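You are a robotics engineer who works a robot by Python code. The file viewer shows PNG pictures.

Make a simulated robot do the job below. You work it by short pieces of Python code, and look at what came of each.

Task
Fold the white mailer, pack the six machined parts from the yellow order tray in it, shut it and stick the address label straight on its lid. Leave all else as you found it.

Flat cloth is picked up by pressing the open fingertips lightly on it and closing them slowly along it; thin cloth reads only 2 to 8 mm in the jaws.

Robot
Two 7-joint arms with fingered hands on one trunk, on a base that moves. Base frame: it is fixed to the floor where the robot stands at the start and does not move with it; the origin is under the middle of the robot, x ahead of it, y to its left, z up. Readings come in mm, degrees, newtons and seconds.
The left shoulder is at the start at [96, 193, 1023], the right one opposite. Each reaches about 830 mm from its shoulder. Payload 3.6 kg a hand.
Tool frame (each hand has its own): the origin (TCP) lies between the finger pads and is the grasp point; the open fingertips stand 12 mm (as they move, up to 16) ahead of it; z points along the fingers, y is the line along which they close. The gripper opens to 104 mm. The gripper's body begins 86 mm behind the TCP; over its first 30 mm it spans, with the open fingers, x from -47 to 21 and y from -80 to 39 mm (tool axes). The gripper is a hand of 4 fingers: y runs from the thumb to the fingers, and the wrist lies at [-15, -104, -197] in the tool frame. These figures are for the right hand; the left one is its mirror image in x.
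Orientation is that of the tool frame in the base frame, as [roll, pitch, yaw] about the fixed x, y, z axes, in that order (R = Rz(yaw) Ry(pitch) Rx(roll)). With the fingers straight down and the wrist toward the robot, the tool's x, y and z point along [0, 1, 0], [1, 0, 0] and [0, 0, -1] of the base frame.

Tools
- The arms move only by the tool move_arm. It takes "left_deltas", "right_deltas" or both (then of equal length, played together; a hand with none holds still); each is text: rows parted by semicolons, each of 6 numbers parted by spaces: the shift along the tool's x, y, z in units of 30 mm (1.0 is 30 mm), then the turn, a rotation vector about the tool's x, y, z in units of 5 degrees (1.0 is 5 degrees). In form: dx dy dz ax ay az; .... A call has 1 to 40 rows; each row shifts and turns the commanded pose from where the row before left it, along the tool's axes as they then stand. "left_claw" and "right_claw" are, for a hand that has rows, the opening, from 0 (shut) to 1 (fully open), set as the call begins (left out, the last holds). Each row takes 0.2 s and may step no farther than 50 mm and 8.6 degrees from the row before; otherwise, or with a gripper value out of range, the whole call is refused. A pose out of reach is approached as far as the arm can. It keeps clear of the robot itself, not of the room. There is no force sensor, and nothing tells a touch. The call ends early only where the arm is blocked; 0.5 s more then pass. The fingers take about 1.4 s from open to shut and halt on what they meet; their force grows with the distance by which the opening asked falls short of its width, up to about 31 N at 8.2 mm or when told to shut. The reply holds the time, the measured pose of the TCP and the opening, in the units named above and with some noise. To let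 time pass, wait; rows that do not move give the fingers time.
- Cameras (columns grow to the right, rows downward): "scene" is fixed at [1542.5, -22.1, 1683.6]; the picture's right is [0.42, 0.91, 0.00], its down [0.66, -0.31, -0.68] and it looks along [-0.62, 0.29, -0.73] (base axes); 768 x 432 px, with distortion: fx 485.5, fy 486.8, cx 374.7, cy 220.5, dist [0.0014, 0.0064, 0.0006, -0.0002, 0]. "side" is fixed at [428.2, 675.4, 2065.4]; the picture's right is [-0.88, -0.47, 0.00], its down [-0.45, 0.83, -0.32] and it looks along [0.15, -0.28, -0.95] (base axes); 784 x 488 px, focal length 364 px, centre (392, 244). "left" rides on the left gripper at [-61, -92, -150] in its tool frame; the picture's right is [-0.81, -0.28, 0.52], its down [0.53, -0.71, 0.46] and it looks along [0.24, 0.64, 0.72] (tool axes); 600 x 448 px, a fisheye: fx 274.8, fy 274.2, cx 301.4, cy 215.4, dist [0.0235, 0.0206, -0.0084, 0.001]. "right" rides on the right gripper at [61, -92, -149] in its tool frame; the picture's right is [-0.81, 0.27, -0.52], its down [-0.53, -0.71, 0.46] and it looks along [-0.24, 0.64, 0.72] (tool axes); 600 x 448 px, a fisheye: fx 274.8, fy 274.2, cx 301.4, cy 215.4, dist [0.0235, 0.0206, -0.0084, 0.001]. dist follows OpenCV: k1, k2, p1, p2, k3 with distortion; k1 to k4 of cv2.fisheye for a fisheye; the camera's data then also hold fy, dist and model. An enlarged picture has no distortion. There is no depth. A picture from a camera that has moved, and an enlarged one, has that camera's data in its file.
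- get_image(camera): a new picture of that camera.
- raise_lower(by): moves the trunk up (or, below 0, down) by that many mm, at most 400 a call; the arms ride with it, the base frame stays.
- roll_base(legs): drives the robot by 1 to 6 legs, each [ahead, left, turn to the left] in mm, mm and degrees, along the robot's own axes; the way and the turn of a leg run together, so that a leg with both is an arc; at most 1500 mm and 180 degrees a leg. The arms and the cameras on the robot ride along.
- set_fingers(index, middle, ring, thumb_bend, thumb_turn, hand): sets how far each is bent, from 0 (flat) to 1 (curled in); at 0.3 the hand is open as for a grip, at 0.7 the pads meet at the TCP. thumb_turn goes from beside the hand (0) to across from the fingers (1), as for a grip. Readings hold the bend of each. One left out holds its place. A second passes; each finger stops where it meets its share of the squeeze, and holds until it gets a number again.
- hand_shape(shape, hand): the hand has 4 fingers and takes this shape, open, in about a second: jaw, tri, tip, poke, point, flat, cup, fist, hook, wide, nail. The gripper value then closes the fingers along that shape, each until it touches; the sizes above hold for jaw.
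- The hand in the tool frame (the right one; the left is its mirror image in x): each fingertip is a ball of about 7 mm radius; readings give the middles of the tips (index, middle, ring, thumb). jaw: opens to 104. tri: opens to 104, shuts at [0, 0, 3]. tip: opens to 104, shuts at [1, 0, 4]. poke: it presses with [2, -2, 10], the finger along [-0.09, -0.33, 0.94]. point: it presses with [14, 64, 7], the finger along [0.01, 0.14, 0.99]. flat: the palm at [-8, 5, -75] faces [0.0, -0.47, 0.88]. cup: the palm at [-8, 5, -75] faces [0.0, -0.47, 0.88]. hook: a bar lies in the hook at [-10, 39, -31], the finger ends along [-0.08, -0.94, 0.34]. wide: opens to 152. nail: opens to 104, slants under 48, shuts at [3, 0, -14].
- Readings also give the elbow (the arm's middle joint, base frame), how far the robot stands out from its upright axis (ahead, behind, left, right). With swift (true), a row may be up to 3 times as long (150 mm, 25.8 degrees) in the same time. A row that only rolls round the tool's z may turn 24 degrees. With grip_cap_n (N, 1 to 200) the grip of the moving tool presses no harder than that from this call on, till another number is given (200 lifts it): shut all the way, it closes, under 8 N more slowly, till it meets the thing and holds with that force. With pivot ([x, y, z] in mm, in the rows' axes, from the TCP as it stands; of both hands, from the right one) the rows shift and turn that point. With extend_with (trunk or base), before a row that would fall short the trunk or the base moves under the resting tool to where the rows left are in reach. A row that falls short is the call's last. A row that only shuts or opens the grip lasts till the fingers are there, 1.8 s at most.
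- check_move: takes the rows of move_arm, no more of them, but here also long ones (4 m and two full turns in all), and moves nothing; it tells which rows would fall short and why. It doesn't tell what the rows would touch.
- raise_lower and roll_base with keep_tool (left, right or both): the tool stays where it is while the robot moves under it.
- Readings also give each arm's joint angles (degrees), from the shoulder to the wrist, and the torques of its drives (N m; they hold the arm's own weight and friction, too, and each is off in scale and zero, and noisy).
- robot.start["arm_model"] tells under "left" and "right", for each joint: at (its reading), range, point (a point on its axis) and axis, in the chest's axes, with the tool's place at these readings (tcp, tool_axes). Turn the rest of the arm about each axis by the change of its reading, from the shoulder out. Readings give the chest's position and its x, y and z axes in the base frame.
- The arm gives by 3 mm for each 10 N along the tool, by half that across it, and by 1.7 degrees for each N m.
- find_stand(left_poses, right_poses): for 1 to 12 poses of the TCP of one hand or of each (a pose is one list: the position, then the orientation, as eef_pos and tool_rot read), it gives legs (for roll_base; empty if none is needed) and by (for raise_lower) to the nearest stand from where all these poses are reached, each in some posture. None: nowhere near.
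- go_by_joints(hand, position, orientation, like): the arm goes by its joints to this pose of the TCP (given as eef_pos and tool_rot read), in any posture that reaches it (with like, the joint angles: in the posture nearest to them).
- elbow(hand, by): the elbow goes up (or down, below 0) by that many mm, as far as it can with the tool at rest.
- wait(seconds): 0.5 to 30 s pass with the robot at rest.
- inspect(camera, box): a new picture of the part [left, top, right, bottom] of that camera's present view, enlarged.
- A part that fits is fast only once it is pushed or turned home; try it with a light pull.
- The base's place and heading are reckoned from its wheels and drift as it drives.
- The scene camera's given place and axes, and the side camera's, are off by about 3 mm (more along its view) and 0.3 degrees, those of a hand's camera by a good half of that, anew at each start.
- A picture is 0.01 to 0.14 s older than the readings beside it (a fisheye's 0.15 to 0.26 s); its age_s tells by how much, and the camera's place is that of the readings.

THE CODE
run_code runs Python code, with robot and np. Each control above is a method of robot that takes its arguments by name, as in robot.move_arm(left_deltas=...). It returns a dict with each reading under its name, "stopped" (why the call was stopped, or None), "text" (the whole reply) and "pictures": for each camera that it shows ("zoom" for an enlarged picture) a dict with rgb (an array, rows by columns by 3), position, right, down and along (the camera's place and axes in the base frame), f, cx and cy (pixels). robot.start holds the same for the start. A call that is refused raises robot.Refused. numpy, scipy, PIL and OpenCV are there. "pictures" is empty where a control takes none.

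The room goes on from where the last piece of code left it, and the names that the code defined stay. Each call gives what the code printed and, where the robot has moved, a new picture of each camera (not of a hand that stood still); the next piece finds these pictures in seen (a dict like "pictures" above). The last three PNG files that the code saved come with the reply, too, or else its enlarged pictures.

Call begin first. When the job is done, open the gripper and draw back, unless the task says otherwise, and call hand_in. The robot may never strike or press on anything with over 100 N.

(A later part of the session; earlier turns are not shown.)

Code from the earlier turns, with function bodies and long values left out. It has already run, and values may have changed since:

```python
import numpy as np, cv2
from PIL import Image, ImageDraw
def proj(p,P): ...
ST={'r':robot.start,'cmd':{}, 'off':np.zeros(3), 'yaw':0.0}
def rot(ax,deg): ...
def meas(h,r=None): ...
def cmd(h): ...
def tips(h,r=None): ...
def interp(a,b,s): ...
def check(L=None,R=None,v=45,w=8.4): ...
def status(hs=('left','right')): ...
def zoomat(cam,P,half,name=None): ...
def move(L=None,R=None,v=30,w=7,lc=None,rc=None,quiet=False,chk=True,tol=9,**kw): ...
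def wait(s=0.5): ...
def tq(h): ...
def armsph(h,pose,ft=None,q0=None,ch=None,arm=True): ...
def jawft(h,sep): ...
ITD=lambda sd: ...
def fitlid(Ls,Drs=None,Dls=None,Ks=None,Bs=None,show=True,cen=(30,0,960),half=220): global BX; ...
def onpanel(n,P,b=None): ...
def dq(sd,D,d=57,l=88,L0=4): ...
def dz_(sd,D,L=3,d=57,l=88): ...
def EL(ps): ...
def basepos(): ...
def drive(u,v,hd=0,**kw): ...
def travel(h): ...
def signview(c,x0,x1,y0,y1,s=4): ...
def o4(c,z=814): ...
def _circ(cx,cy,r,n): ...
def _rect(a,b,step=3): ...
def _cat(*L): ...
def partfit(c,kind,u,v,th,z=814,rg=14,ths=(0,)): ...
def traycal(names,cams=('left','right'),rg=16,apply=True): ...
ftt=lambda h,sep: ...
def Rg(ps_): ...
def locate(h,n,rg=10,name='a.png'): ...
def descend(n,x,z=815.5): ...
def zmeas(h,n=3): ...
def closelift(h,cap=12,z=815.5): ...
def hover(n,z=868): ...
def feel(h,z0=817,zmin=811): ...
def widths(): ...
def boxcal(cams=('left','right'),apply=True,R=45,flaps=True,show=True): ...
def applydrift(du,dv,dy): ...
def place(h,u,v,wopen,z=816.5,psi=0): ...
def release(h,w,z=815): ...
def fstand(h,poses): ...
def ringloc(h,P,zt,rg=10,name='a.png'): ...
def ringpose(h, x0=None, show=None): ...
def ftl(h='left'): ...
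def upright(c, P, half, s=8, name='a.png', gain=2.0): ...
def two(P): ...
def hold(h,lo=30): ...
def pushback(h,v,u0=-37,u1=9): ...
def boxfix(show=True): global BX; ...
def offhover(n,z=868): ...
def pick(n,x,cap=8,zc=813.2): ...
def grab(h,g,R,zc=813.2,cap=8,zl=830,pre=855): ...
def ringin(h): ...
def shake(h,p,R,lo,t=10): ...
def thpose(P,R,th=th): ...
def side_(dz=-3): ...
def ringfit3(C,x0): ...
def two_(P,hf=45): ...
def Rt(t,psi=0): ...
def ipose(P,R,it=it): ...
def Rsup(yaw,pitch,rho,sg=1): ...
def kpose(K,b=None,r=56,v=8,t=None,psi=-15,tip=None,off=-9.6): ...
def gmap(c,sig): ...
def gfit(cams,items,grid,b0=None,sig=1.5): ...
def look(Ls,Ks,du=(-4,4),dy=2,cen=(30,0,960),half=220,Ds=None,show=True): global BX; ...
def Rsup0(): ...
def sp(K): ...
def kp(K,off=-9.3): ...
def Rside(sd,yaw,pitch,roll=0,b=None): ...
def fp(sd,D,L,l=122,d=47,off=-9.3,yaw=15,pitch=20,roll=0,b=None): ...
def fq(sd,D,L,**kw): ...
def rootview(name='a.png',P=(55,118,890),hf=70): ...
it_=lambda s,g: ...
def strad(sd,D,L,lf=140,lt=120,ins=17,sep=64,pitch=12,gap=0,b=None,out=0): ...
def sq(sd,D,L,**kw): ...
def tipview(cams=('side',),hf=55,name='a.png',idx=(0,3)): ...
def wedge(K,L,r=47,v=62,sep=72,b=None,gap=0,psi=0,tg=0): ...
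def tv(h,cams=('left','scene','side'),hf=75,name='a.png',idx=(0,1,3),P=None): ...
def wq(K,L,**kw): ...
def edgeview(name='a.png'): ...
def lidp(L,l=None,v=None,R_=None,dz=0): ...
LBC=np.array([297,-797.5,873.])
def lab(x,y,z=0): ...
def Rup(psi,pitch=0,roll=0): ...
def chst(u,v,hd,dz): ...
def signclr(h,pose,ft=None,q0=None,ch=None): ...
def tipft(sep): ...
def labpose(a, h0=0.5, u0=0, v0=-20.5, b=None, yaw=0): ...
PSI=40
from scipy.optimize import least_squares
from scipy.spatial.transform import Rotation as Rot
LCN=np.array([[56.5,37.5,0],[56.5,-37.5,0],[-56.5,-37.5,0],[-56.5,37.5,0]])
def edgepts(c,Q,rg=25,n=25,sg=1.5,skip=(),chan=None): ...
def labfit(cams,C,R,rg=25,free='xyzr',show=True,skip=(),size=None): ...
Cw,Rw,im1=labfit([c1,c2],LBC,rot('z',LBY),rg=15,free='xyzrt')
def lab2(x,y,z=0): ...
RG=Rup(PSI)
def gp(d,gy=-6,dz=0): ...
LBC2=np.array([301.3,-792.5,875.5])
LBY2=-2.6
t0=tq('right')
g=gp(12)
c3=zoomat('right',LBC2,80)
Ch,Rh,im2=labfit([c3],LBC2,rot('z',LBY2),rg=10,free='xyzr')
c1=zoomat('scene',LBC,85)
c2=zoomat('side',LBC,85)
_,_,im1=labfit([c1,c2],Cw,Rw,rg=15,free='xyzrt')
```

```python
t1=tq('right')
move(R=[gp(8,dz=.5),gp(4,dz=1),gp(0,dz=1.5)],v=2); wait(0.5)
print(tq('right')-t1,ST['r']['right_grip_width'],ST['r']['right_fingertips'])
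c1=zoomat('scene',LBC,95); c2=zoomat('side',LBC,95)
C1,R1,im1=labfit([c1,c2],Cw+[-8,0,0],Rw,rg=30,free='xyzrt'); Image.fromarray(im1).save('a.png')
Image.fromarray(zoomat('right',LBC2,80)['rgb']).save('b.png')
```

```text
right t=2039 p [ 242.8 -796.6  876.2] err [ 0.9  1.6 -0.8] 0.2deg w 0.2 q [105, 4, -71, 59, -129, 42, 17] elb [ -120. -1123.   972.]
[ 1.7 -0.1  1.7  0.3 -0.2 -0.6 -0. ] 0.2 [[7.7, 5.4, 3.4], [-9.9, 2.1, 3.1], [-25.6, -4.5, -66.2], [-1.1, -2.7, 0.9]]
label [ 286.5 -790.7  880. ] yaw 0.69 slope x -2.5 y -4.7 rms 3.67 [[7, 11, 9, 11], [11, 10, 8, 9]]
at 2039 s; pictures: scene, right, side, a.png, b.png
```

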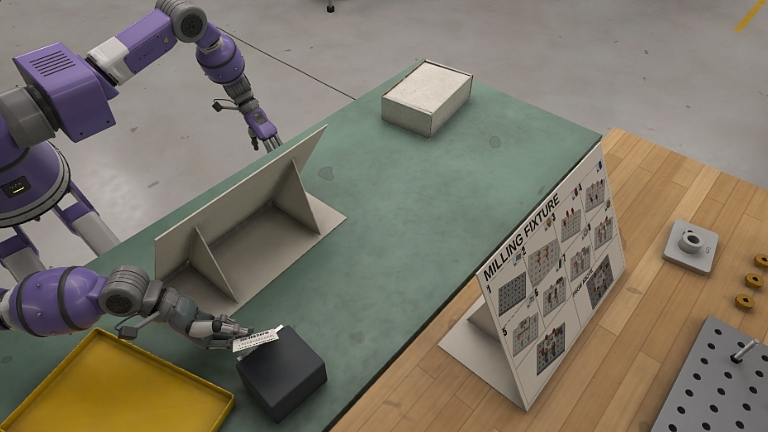

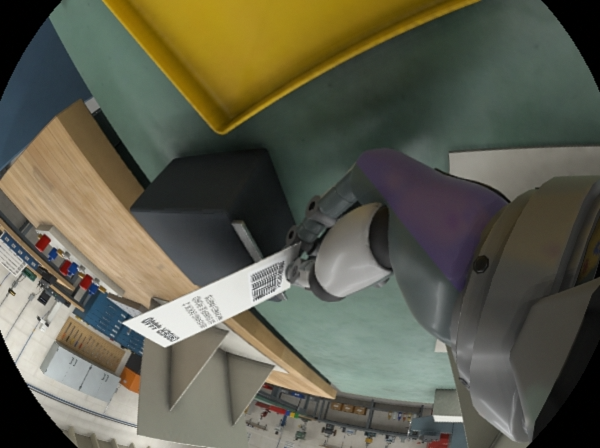

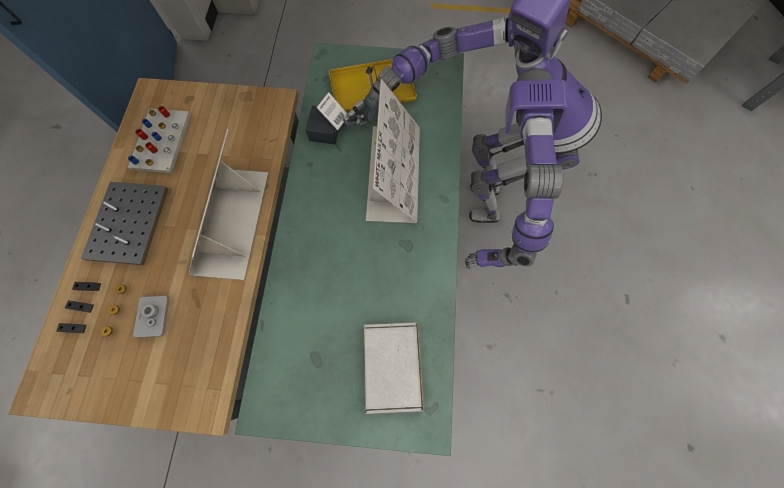

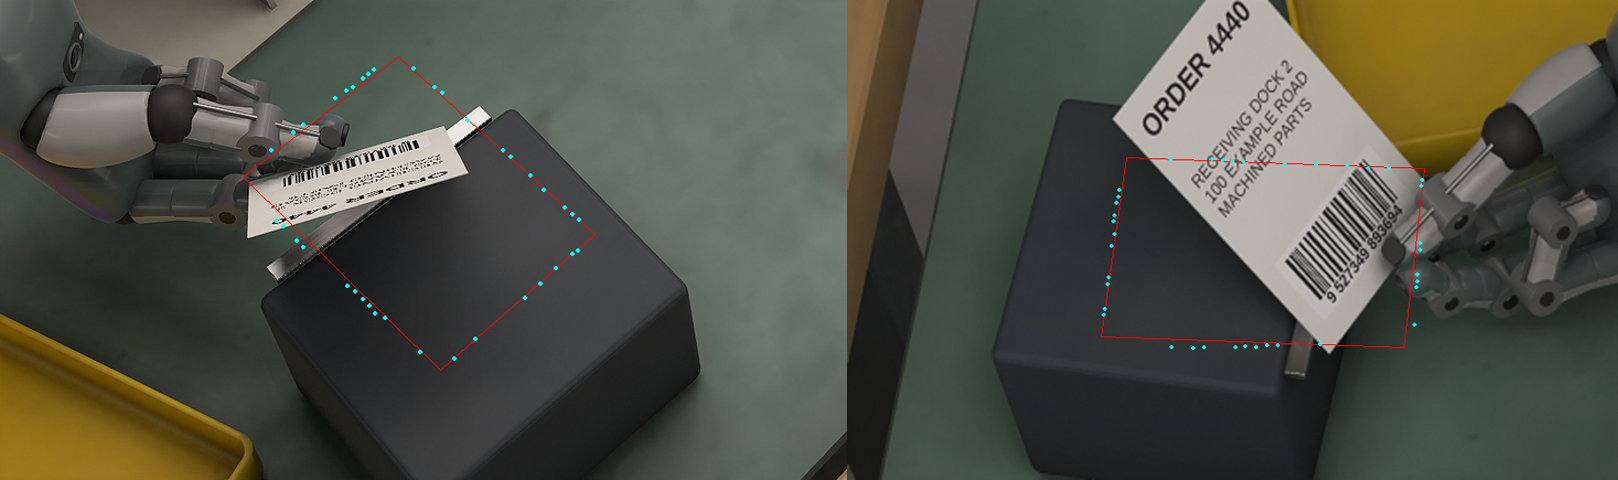

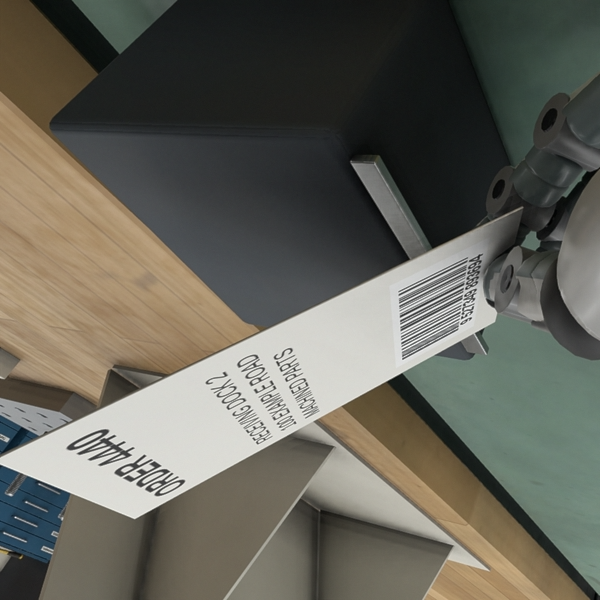

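```python
s1=c1['rgb'].shape[0]/480; s2=c2['rgb'].shape[0]/480
obs=[(c1,0,np.array([467,174])*s1),(c1,1,np.array([248,237])*s1),(c1,3,np.array([445,127])*s1),(c2,0,np.array([1113-847,119])*s2),(c2,3,np.array([1329-847,352])*s2)]
def rs(x):
    R=Rot.from_rotvec(x[3:]).as_matrix(); return np.concatenate([proj(c,(x[:3]+R@LCN[i])[None])[0]-p for c,i,p in obs])
s=least_squares(rs,np.r_[Cw,0,-.5,-.3]); C1,R1=s.x[:3],Rot.from_rotvec(s.x[3:]).as_matrix(); print(s.fun.round(1))
c1=zoomat('scene',C1,95); c2=zoomat('side',C1,95)
C1,R1,im1=labfit([c1,c2],C1,R1,rg=10,free='xyzrt'); Image.fromarray(im1).save('a.png')
OFFW=np.array([5.3,3.3,2.0])   # robot frame minus fixed-camera frame, here
c3=zoomat('right',C1+OFFW,85)
C3,R3,im2=labfit([c3],C1+OFFW,rot('z',1.3)@R1,rg=15,free='xyzrt')
Image.fromarray(np.hstack([im2,np.array(Image.fromarray(zoomat('right',tips('right')[3],30)['rgb']).resize((480,480)))])).save('b.png')
print('tips in label frame',[((t-C3)@R3+[56.5,0,0]).round(1) for t in tips('right')])
print('tips in label frame (fixed cams)',[((t-C1-OFFW)@R1+[56.5,0,0]).round(1) for t in tips('right')])
print((C3+LCN@R3.T).round(1))
tv('right',cams=('scene','side'),hf=40,idx=(0,1,3),name='c.png')
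```

```text
[ 0.7  0.3  0.7 -0.2 -1.  -0.1  0.8 -1.  -0.4  0.7]
label [ 277.  -806.9  911.5] yaw -23.31 slope x 48.3 y -3.8 rms 1.28 [[24, 24, 22, 17], [25, 25, 17, 25]]
label [ 284.  -802.2  913.1] yaw -22.27 slope x 48.7 y -3.1 rms 0.70 [[25, 25, 16, 24]]
tips in label frame [array([  4.1, -10.6,  -4.8]), array([-3.8, -3.9,  9.8]), array([-29.2, -61. ,  44.2]), array([ 4.3, -9.7,  7.4])]
tips in label frame (fixed cams) [array([ 4.6, -9. , -6.4]), array([-3.5, -2.9,  8.3]), array([-28.4, -61.4,  40.6]), array([ 4.7, -8.5,  5.8])]
[[ 334.8 -782.6  953.6]
 [ 302.2 -850.1  957.6]
 [ 233.2 -821.8  872.6]
 [ 265.8 -754.4  868.6]]
at 2039 s; pictures: a.png, b.png, c.png
```

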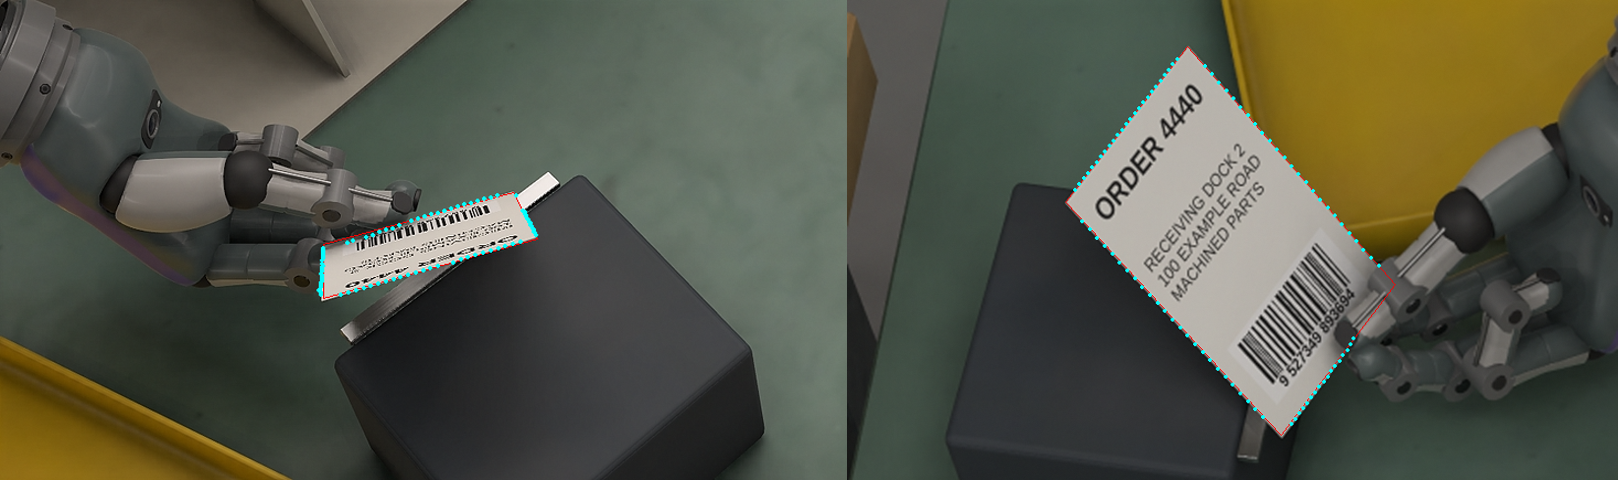

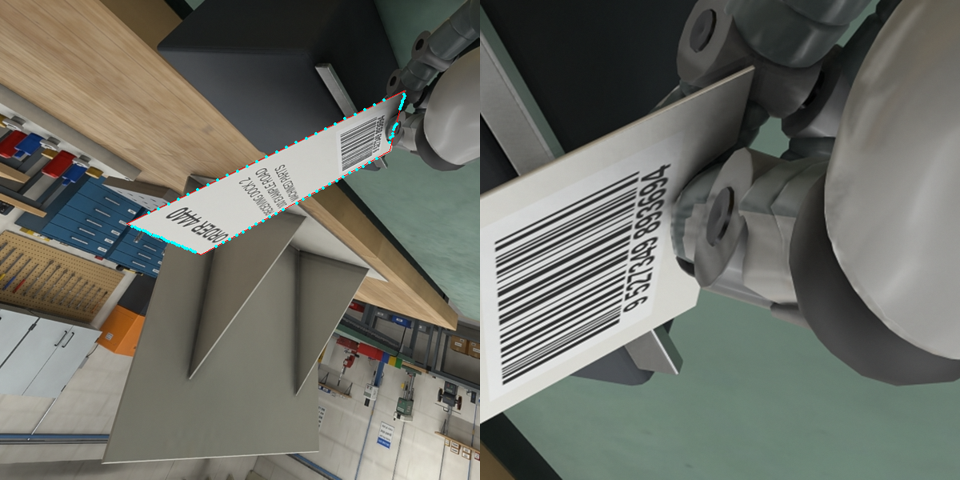

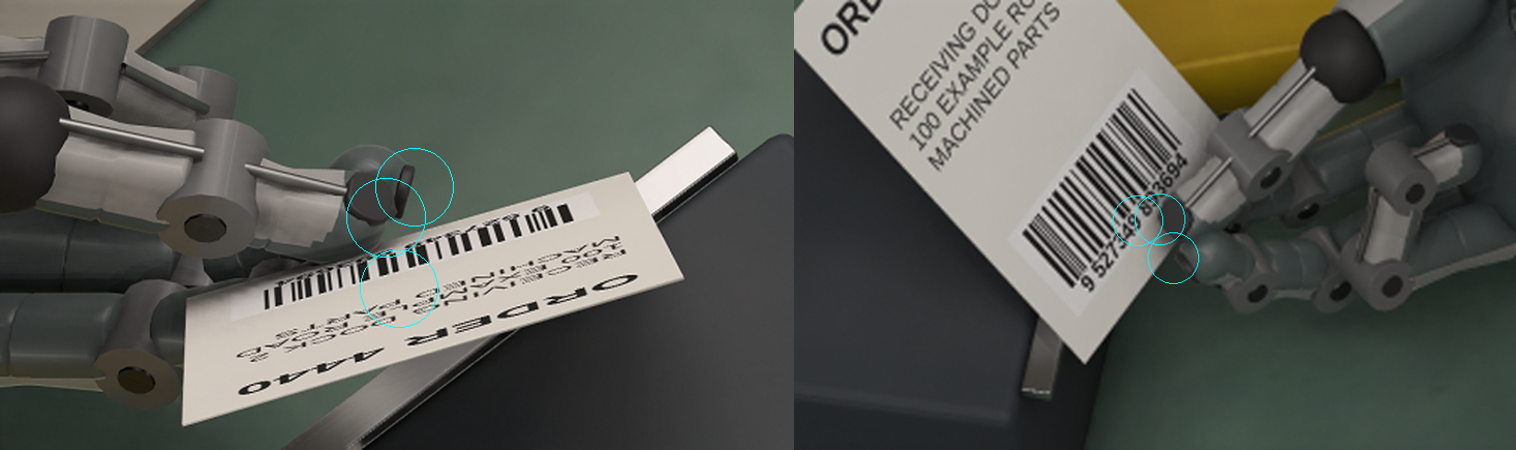

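```python
pm,Rm=meas('right'); pc,Rc=cmd('right')
Lrel_p=(C3-pm)@Rm; Lrel_R=Rm.T@R3     # label in the tool frame
def toolfor(C,Rl): 
    R=Rl@Lrel_R.T; return C-R@Lrel_p,R
ftn=np.array(ST['r']['right_fingertips'])
# dispenser in my frame
DC=np.array([326.5+5.3,-800+3.3]); 
def dispclr(pose,ft):
    n,P,r,q,e=armsph('right',pose,ft=ft); X=(P-np.r_[DC,0])@rot('z',-2.6)
    d1=np.linalg.norm(np.maximum(np.abs(X-[0,0,838])-[53,58,37],0),axis=1)-r
    d2=np.linalg.norm(np.maximum(np.abs(X-[-57,0,872.5])-[4.5,49,2],0),axis=1)-r
    d=np.minimum(d1,d2); j=d.argmin(); return round(d[j],1),n[j]
print(dispclr(gp(12),jawft('right',14)))
for yw in (-23,-3,10,20):
    Rl=rot('z',yw); C=np.array([293,-795,876.5]); ps=toolfor(C,Rl)
    print(yw,ps[0].round(1),ps[1][:,2].round(2),ps[1][:,1].round(2),signclr('right',ps,ftn),dispclr(ps,ftn))
```

```text
(np.float64(3.2), 'indextip')
-23 [ 239.1 -783.9  881.6] [ 0.6  0.7 -0.3] [-0.7  0.3 -0.7] (81, 'palm', 864, 'index', array([114.7, -13.1, -42.2,  11.2, -92.3,  64.5,  -9.4]), 15.365416724669776) (np.float64(23.2), 'indextip')
-3 [ 238.6 -803.   881.6] [ 0.3  0.9 -0.3] [-0.8  0.1 -0.7] (99, 'middle', 864, 'index', array([115.9,  -8.9, -54.7,  11.2, -76.4,  74.3, -24.4]), 49.5928325385909) (np.float64(22.8), 'indextip')
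10 [ 241.8 -815.   881.6] [ 0.1  0.9 -0.3] [-0.8 -0.1 -0.7] (116, 'middle', 864, 'index', array([116.9,  -7. , -61.4,  11.2, -70.2,  79.6, -32.9]), 76.20069552944598) (np.float64(19.2), 'indextip')
20 [ 246.1 -823.6  881.6] [-0.   1.  -0.3] [-0.7 -0.2 -0.7] (131, 'middle', 864, 'index', array([118.2,  -5.9, -70.2,  11.2, -62.9,  82.7, -39.4]), 98.20226820344509) (np.float64(14.7), 'indextip')
at 2039 s; pictures: none, as the robot has not moved
```

```python
for yw in (-50,-42,-35,-28,-23):
    Rl=rot('z',yw); C=np.array([296,-797,877]); ps=toolfor(C,Rl); s=signclr('right',ps,ftn)
    print(yw,ps[0].round(1),s[:2],s[4].round(0),round(s[5],1),dispclr(ps,ftn))
for st in ((-500,-920,15,47),(-500,-900,25,47),(-500,-880,35,47),(-490,-860,25,20)):
  for yw in (-23,-10,0):
    ps=toolfor(np.array([296,-797,877]),rot('z',yw)); s=signclr('right',ps,ftn,ch=chst(*st),q0=np.array([105,0,-60,40,-100,50,0.]))
    print(st,yw,s[:2],s[4].round(0),round(s[5],1))
  s=signclr('right',gp(12),ftn,ch=chst(*st),q0=np.array([105,0,-60,40,-100,50,0.])); print('   regrip',s[:2],s[4].round(0),round(s[5],1))
print(ST['r']['stands out'],ST['r']['trunk travel left (down, up)'])
```

```text
-50 [ 253.  -762.7  882.1] (26, 'wrist') [ 110.  -13.  -53.   30. -111.   47.   36.] 0.0 (np.float64(10.5), 'indextip')
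-42 [ 248.7 -769.   882.1] (50, 'wrist') [ 111.  -13.  -49.   25. -103.   52.   20.] 0.0 (np.float64(14.5), 'indextip')
-35 [ 245.6 -775.   882.1] (62, 'fore') [115. -16. -44.  12. -96.  57.   2.] 2.3 (np.float64(17.2), 'indextip')
-28 [ 243.3 -781.3  882.1] (77, 'palm') [115. -14. -42.  11. -94.  61.  -5.] 10.2 (np.float64(19.2), 'indextip')
-23 [ 242.1 -785.9  882.1] (83, 'palm') [115. -13. -40.  11. -94.  65.  -9.] 17.0 (np.float64(20.1), 'indextip')
(-500, -920, 15, 47) -23 (83, 'palm') [103.  21. -50.  51. -86.  66.  10.] 0.0
(-500, -920, 15, 47) -10 (94, 'palm') [111.  13. -46.  24. -82.  81. -16.] 0.0
(-500, -920, 15, 47) 0 (105, 'middle') [115.  10. -46.  11. -82.  87. -29.] 17.8
   regrip (43, 'wrist') [  94.   28.  -57.   79. -136.   50.   21.] 0.0
(-500, -900, 25, 47) -23 (83, 'palm') [ 95.  42. -47.  67. -82.  64.  15.] 0.0
(-500, -900, 25, 47) -10 (94, 'palm') [100.  37. -44.  51. -77.  79.  -5.] 0.0
(-500, -900, 25, 47) 0 (105, 'middle') [108.  29. -44.  26. -79.  92. -24.] 0.0
   regrip (43, 'wrist') [  85.   46.  -49.   92. -135.   51.   24.] 0.0
(-500, -880, 35, 47) -23 (83, 'palm') [ 79.  58. -30.  78. -81.  65.  16.] 0.1
(-500, -880, 35, 47) -10 (94, 'palm') [ 85.  54. -29.  63. -76.  81.  -2.] 0.0
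(-500, -880, 35, 47) 0 (105, 'middle') [ 96.  51. -39.  47. -70.  91. -18.] 0.0
   regrip (43, 'wrist') [  78.   68.  -49.  100. -132.   43.   33.] 0.0
(-490, -860, 25, 20) -23 (83, 'palm') [ 93.  48. -39.  76. -82.  69.  18.] 0.0
(-490, -860, 25, 20) -10 (94, 'palm') [ 99.  45. -40.  61. -75.  82.  -1.] 0.1
(-490, -860, 25, 20) 0 (105, 'middle') [106.  40. -42.  44. -74.  94. -16.] 0.0
   regrip (43, 'wrist') [  85.   54.  -46.  100. -130.   53.   24.] 0.0
[767.0, 285.0, 677.0, 262.0] [-297.0, 239.0]
at 2039 s; pictures: none, as the robot has not moved
```

```python
GRID=np.array([[x,y,0] for x in np.linspace(-56.5,56.5,24) for y in np.linspace(-37.5,37.5,16)])
def labclr(pose):
    C=pose[0]+pose[1]@Lrel_p; R=pose[1]@Lrel_R; X=(C+GRID@R.T-np.r_[DC,0])@rot('z',-2.6)
    d1=np.linalg.norm(np.maximum(np.abs(X-[0,0,838])-[53,58,37],0),axis=1); d2=np.linalg.norm(np.maximum(np.abs(X-[-57,0,872.5])-[4.5,49,2],0),axis=1)
    return round(np.minimum(d1,d2).min(),1)
p0=(pc+[0,0,14],Rc); p1=toolfor(np.array([302,-799,883.]),rot('z',-42))
way=[p0]+[interp(p0,p1,s) for s in np.linspace(0,1,9)[1:]]
q=None
for ps in way:
    s=signclr('right',ps,ftn,q0=q); q=s[4]; print(ps[0].round(0),s[:2],round(s[5],1),dispclr(ps,ftn),labclr(ps))
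print(check(R=way))
```

```text
[ 242. -798.  891.] (34, 'wrist') 0.0 (np.float64(16.3), 'indextip') 11.3
[ 244. -795.  891.] (33, 'wrist') 0.0 (np.float64(15.1), 'indextip') 10.3
[ 245. -791.  890.] (33, 'wrist') 0.0 (np.float64(13.9), 'indextip') 9.6
[ 247. -788.  890.] (35, 'wrist') 0.0 (np.float64(12.8), 'indextip') 9.5
[ 248. -785.  890.] (37, 'wrist') 0.0 (np.float64(11.9), 'indextip') 9.5
[ 250. -781.  889.] (39, 'wrist') 0.0 (np.float64(11.0), 'indextip') 9.4
[ 251. -778.  889.] (43, 'wrist') 0.0 (np.float64(10.2), 'indextip') 8.9
[ 253. -774.  888.] (48, 'wrist') 0.0 (np.float64(9.5), 'indextip') 8.5
[ 255. -771.  888.] (48, 'fore') 0.1 (np.float64(8.8), 'indextip') 8.0
every row is in reach
right fingertips at the last pose, as now bent (base frame): [[982.0, -8.0, 877.0], [976.0, 0.0, 892.0], [935.0, -47.0, 926.0], [982.0, -7.0, 889.0]]
at 2039 s; pictures: scene, side
```

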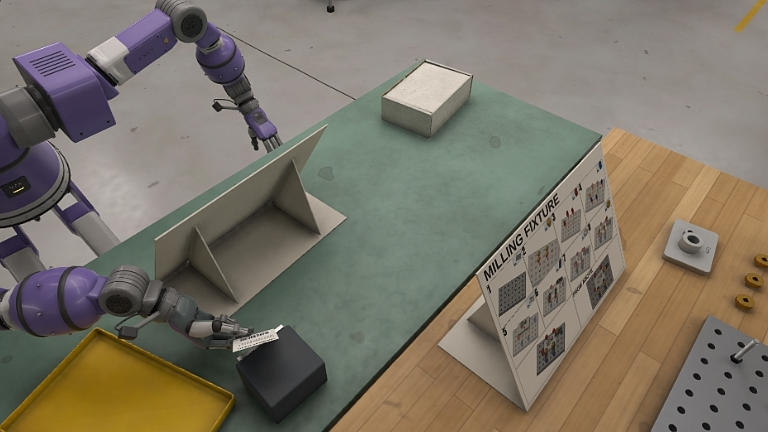

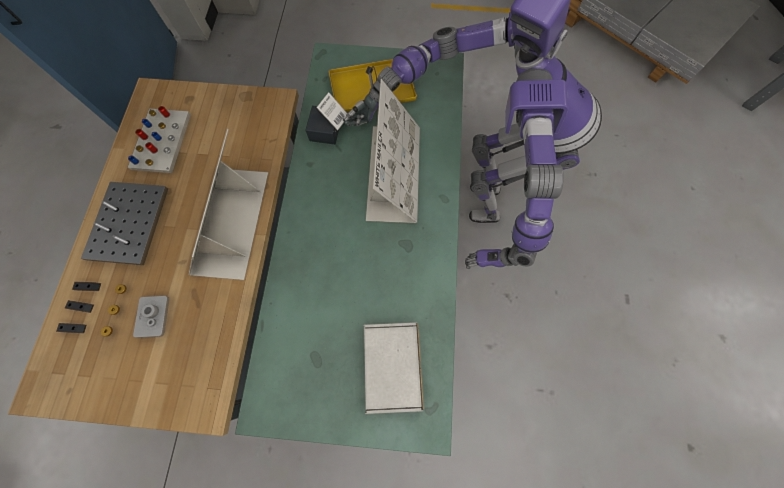

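```python
move(R=way,v=8,w=4)
print(ST['r']['right_grip_width'],ST['r']['right_fingertips'])
def labnow(rg=15,hf=85,upd_=False):
    global Lrel_p,Lrel_R
    pm,Rm=meas('right'); C=pm+Rm@Lrel_p; R=Rm@Lrel_R
    c3=zoomat('right',C,hf); C,R,im=labfit([c3],C,R,rg=rg,free='xyzrt')
    print('tips in label frame',[((t-C)@R+[56.5,0,0]).round(1) for t in tips('right')[[0,1,3]]])
    if upd_: Lrel_p=(C-pm)@Rm; Lrel_R=Rm.T@R
    return C,R,im
C4,R4,im=labnow(); Image.fromarray(im).save('b.png')
c1=zoomat('scene',LBC,95); c2=zoomat('side',LBC,95)
_,_,im1=labfit([c1,c2],C4-OFFW,rot('z',-1.3)@R4,rg=15,free='xyzrt'); Image.fromarray(im1).save('a.png')
```

```text
right t=2043 p [ 252.5 -771.4  885.6] err [-2.2 -0.4 -2.5] 0.2deg w 0.2 q [116, -13, -66, 18, -82, 49, 16] elb [ -123. -1029.  1034.]
0.2 [[8.6, 4.5, 4.8], [-8.8, 2.7, 2.4], [-25.6, -4.5, -66.2], [0.5, 0.4, 1.4]]
label [ 256.6 -842.5  907.2] yaw -86.90 slope x 17.7 y 2.4 rms 1.84 [[7, 9, 9, 17]]
tips in label frame [array([-19.7,   2.4,  -9.2]), array([-25.1,  -0.3,   7.4]), array([-18.7,   0.9,   0.3])]
label [ 248.1 -844.   895.1] yaw -93.40 slope x 10.6 y -6.8 rms 2.57 [[15, 12, 8, 13], [8, 9, 7]]
at 2043 s; pictures: scene, right, side, b.png, a.png
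```

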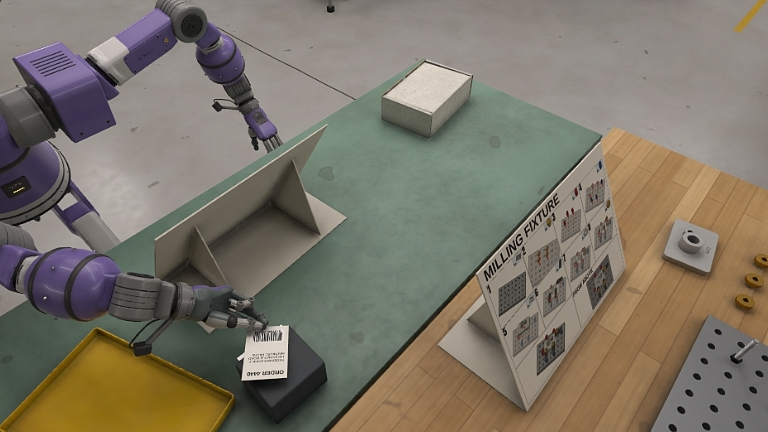

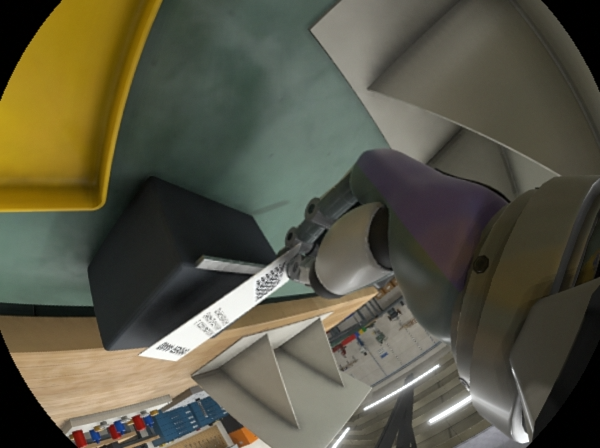

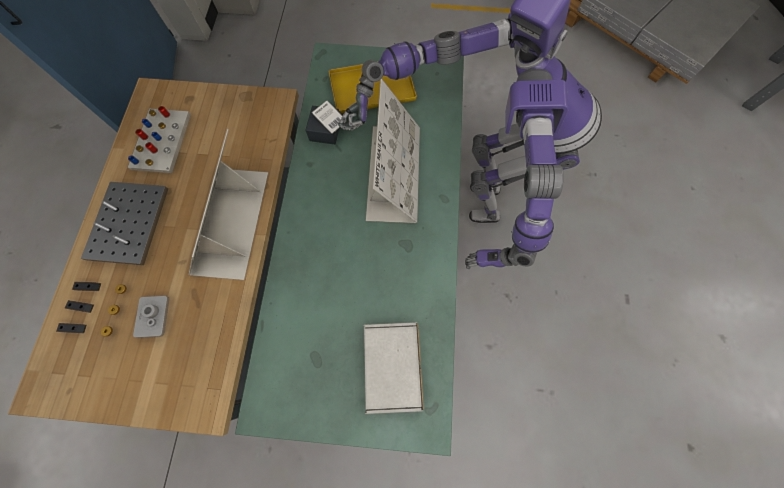

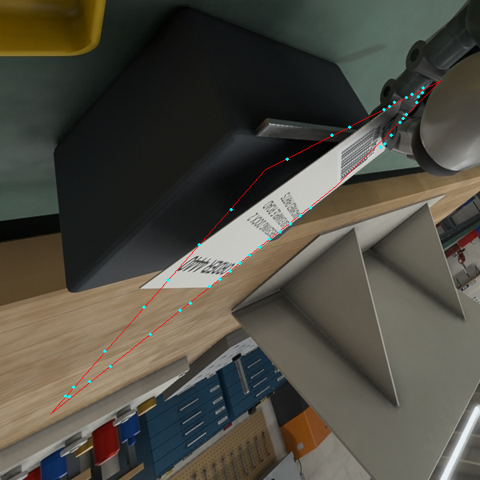

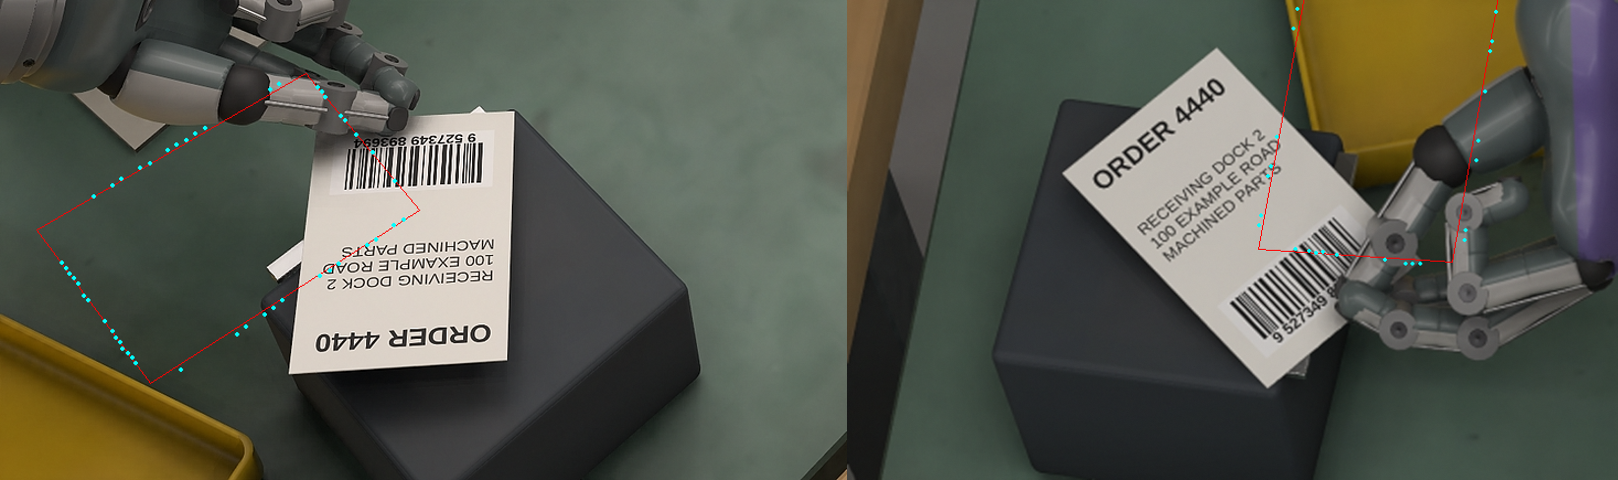

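```python
def manfit(c1,c2,p1,p2,C0,R0_):
    s1=c1['rgb'].shape[0]/480; s2=c2['rgb'].shape[0]/480
    obs=[(c1,i,np.array(p)*s1) for i,p in p1.items()]+[(c2,i,(np.array(p)-[847,0])*s2) for i,p in p2.items()]
    def rs(x):
        R=Rot.from_rotvec(x[3:]).as_matrix()@R0_; return np.concatenate([proj(c,(x[:3]+R@LCN[i])[None])[0]-p for c,i,p in obs])
    s=least_squares(rs,np.r_[C0,0,0,0]); print(s.fun.round(1)); return s.x[:3],Rot.from_rotvec(s.x[3:]).as_matrix()@R0_
C1,R1=manfit(c1,c2,{0:(507,360),1:(290,373),3:(515,112)},{0:(1063,173),1:(1217,47),3:(1269,388)},Cw,rot('z',-42))
C1,R1,im1=labfit([c1,c2],C1,R1,rg=8,free='xyzrt'); Image.fromarray(im1).save('a.png')
print('tips in label frame (fixed cams)',[((t-C1-OFFW)@R1+[56.5,0,0]).round(1) for t in tips('right')])
print((C1+OFFW+LCN@R1.T).round(1))
```

```text
[-0.1 -0.2  0.3 -0.7 -1.   0.7  0.9 -0.  -0.6  0.8 -1.  -0.5]
label [ 295.7 -802.1  884.9] yaw -41.32 slope x 9.0 y -6.1 rms 0.98 [[25, 21, 14, 25], [25, 23, 17, 25]]
tips in label frame (fixed cams) [array([ 4. , -9.9, -4.5]), array([-3.3, -6.7, 11.3]), array([-23.3, -66.4,  44.1]), array([  2.7, -10.9,   5.1])]
[[ 368.  -808.1  891.7]
 [ 317.8 -863.3  899.7]
 [ 234.  -789.6  882. ]
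 [ 284.2 -734.4  874. ]]
at 2043 s; pictures: a.png
```

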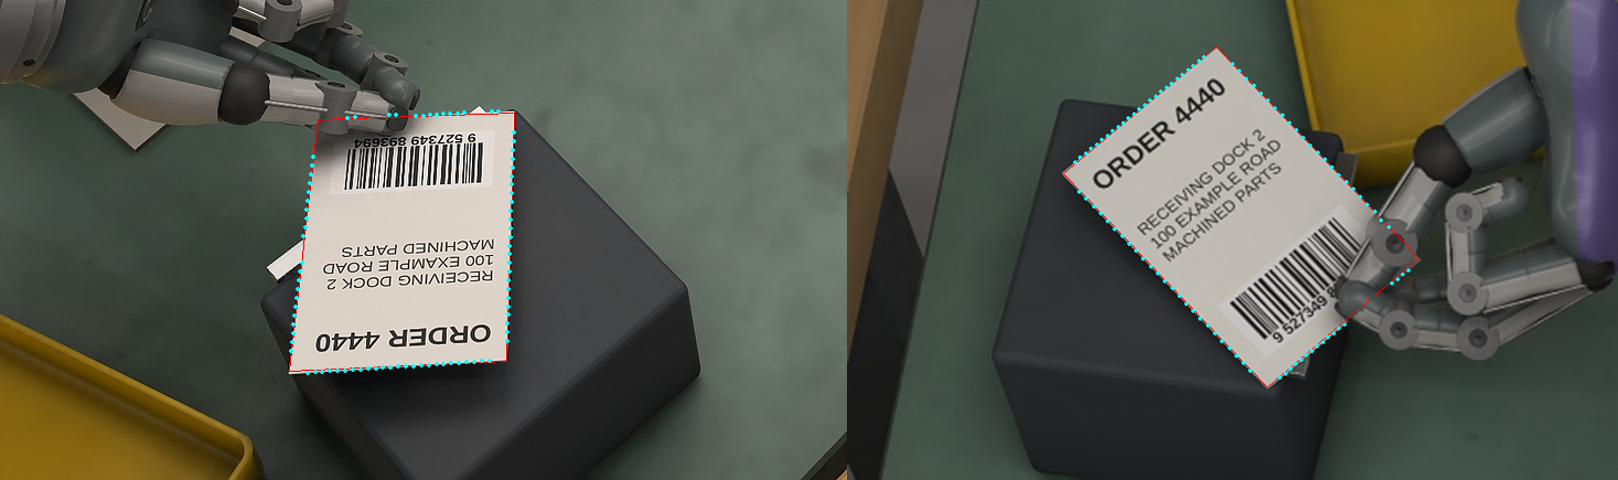

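```python
pm,Rm=meas('right'); Lrel_p=(C1+OFFW-pm)@Rm; Lrel_R=Rm.T@rot('z',1.3)@R1
ftn=np.array(ST['r']['right_fingertips'])
for st in ((-503,-925,13,47),(-505,-900,28,47)):
    print(signclr('right',meas('right'),ftn,ch=chst(*st)))
drive(-503,-925,13,keep_tool='right'); status(); print(ST['r']['right_fingertips'], signclr('right',meas('right'),ftn,q0=np.array(ST['r']['right_joint angles']))[:2])
c1=zoomat('scene',LBC,95); c2=zoomat('side',LBC,95)
C2_,R2_,im1=labfit([c1,c2],C1,R1,rg=25,free='xyzrt'); Image.fromarray(im1).save('a.png')
```

```text
(53, 'wrist', 868, 'index', array([109. ,  20.5, -70.1,  59.5, -93. ,  45.5,  41.8]), 0.02197957624049439)
(53, 'wrist', 868, 'index', array([102. ,  50.2, -65. ,  80.3, -94.8,  44.3,  49.9]), 0.02575940555713993)
base (array([-506.5, -923.5]), 12.795829153773195)
left t=2046 p [-481.  -299.3  699.8] err [0. 0. 0.] 0.0deg w 80.5 q [26, 111, -90, 91, 72, 49, 27] elb [-519. -421. 1156.]
right t=2046 p [ 253.9 -773.7  886.1] err [-0.   0.1  0. ] 0.0deg w 0.2 q [112, 20, -75, 57, -88, 43, 40] elb [  -74. -1109.  1012.]
[[8.6, 4.5, 4.8], [-8.7, 1.0, 3.3], [-25.6, -4.5, -66.2], [0.5, 0.4, 1.4]] (55, 'wrist')
label [ 295.3 -802.5  887.7] yaw -42.17 slope x 11.3 y -6.9 rms 1.01 [[25, 21, 14, 25], [25, 22, 17, 25]]
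at 2047 s; pictures: scene, left, side, a.png
```

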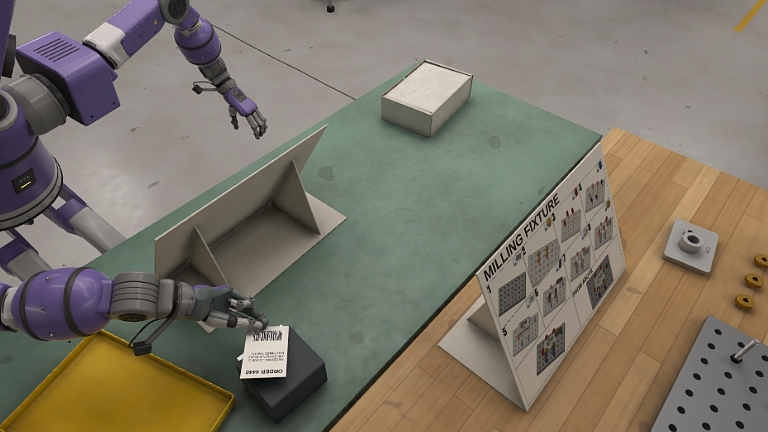

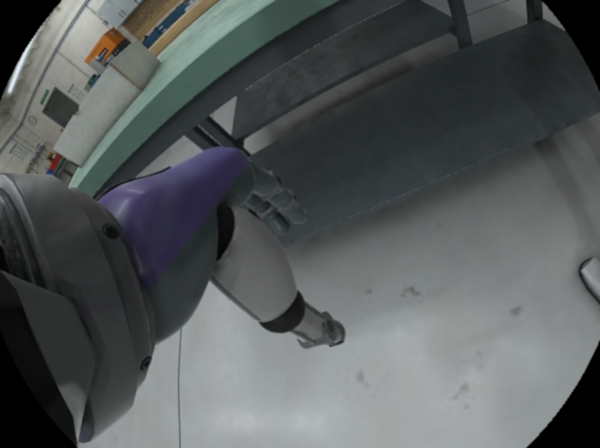

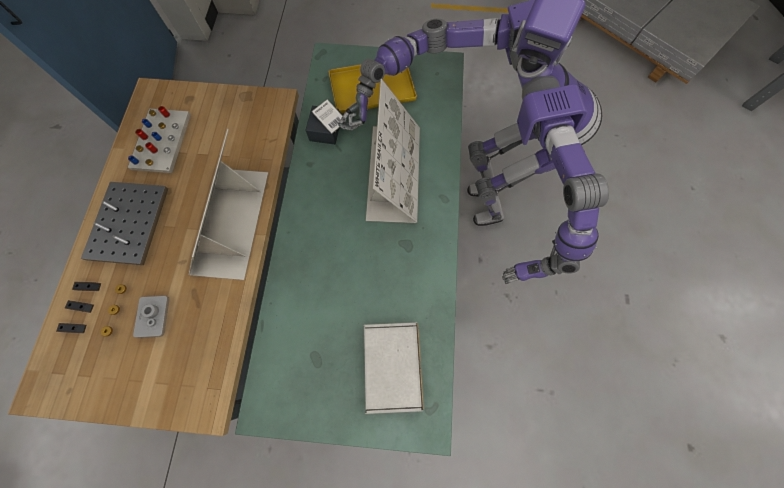

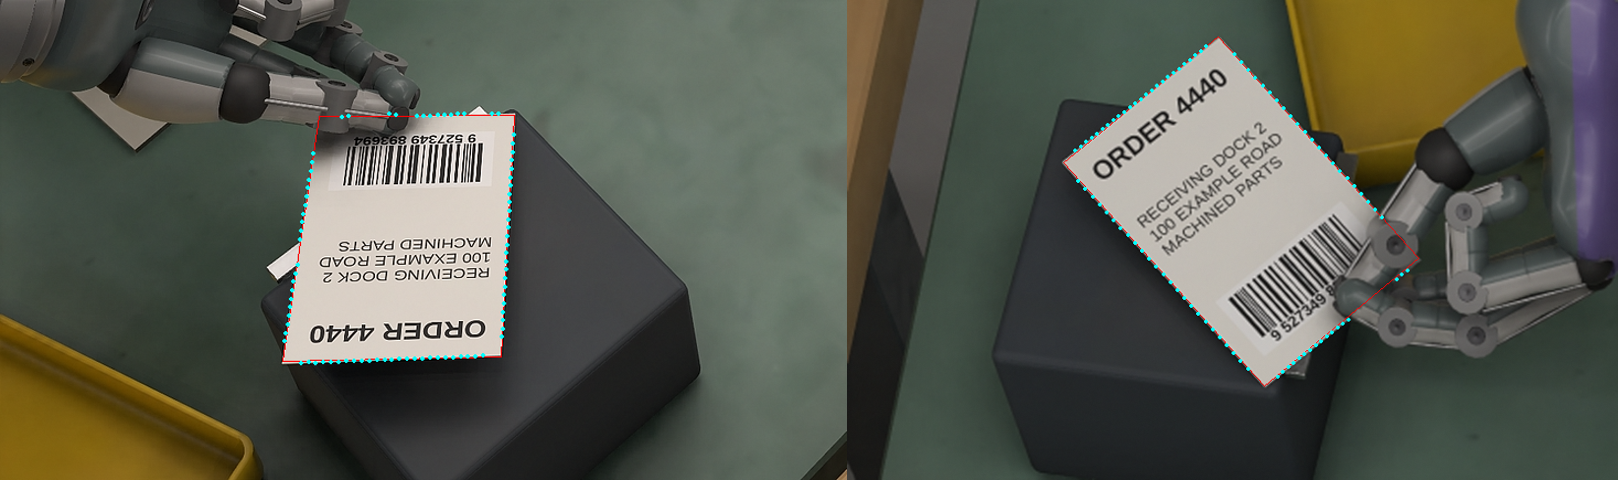

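```python
drive(-510,-895,28,keep_tool='right'); print(ST['r']['right_fingertips'])
c1=zoomat('scene',LBC,95); c2=zoomat('side',LBC,95)
C2_,R2_,im1=labfit([c1,c2],C2_,R2_,rg=25,free='xyzrt'); Image.fromarray(im1).save('a.png')
tv('right',cams=('scene','side'),hf=40,idx=(0,1,3),name='c.png')
pm,Rm=meas('right'); pc,Rc=cmd('right'); ftn=np.array(ST['r']['right_fingertips'])
print('tips in label frame (fixed cams)',[((t-C2_-OFFW)@R2_+[56.5,0,0]).round(1) for t in tips('right')])
Lrel_p=(C2_+OFFW-pm)@Rm; Lrel_R=Rm.T@rot('z',1.3)@R2_
for yw in (-20,-10,-5,0,5):
  for sl in (0,-8):
    ps=toolfor(np.array([295,-797,880-sl]),rot('z',yw)@rot('y',sl)); s=signclr('right',ps,ftn,q0=np.array(ST['r']['right_joint angles']))
    print(yw,sl,ps[0].round(1),s[:2],s[4].round(0),round(s[5],1),dispclr(ps,ftn),labclr(ps))
```

```text
base (array([-514.5, -894.6]), 27.895829153773196)
[[8.9, 2.5, 4.4], [-8.7, 1.0, 3.3], [-25.6, -4.5, -66.2], [0.5, 0.4, 1.4]]
label [ 294.2 -799.4  889.8] yaw -42.91 slope x 12.2 y -7.3 rms 1.21 [[25, 19, 17, 25], [25, 23, 17, 25]]
tips in label frame (fixed cams) [array([ 12.5, -16.2,  -6.1]), array([  6. , -12.2,   9.9]), array([-12.4, -73.8,  41.7]), array([ 10. , -16.8,   2.7])]
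-20 0 [ 245.  -796.9  883.9] (89, 'palm') [ 98.  44. -50.  51. -59.  70.  -0.] 0.0 (np.float64(15.2), 'indextip') 5.0
-20 -8 [ 244.9 -796.8  885.3] (85, 'palm') [ 97.  47. -52.  58. -61.  64.  -1.] 0.0 (np.float64(14.0), 'indextip') 8.4
-10 0 [ 245.7 -805.6  883.9] (100, 'palm') [109.  32. -49.  19. -62.  90. -18.] 0.2 (np.float64(14.2), 'indextip') 5.0
-10 -8 [ 245.7 -805.5  885.3] (97, 'palm') [103.  40. -51.  38. -61.  80. -16.] 0.0 (np.float64(13.1), 'indextip') 9.2
-5 0 [ 246.7 -809.8  883.9] (108, 'palm') [113.  30. -59.  11. -55.  94. -25.] 11.2 (np.float64(13.3), 'indextip') 5.0
-5 -8 [ 246.6 -809.8  885.3] (105, 'palm') [112.  30. -50.  13. -65.  92. -30.] 1.0 (np.float64(12.1), 'indextip') 9.7
0 0 [ 248.  -814.   883.9] (116, 'middle') [114.  31. -68.  11. -47.  95. -27.] 23.3 (np.float64(11.9), 'indextip') 5.0
0 -8 [ 247.9 -814.   885.3] (111, 'middle') [113.  30. -60.  11. -57.  94. -34.] 13.0 (np.float64(10.7), 'indextip') 9.7
5 0 [ 249.6 -818.   883.9] (123, 'middle') [115.  31. -73.  11. -43.  97. -30.] 35.6 (np.float64(10.2), 'indextip') 5.0
5 -8 [ 249.6 -818.   885.3] (118, 'middle') [114.  31. -66.  11. -52.  95. -36.] 25.2 (np.float64(9.1), 'indextip') 9.2
at 2051 s; pictures: scene, left, side, a.png, c.png
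```

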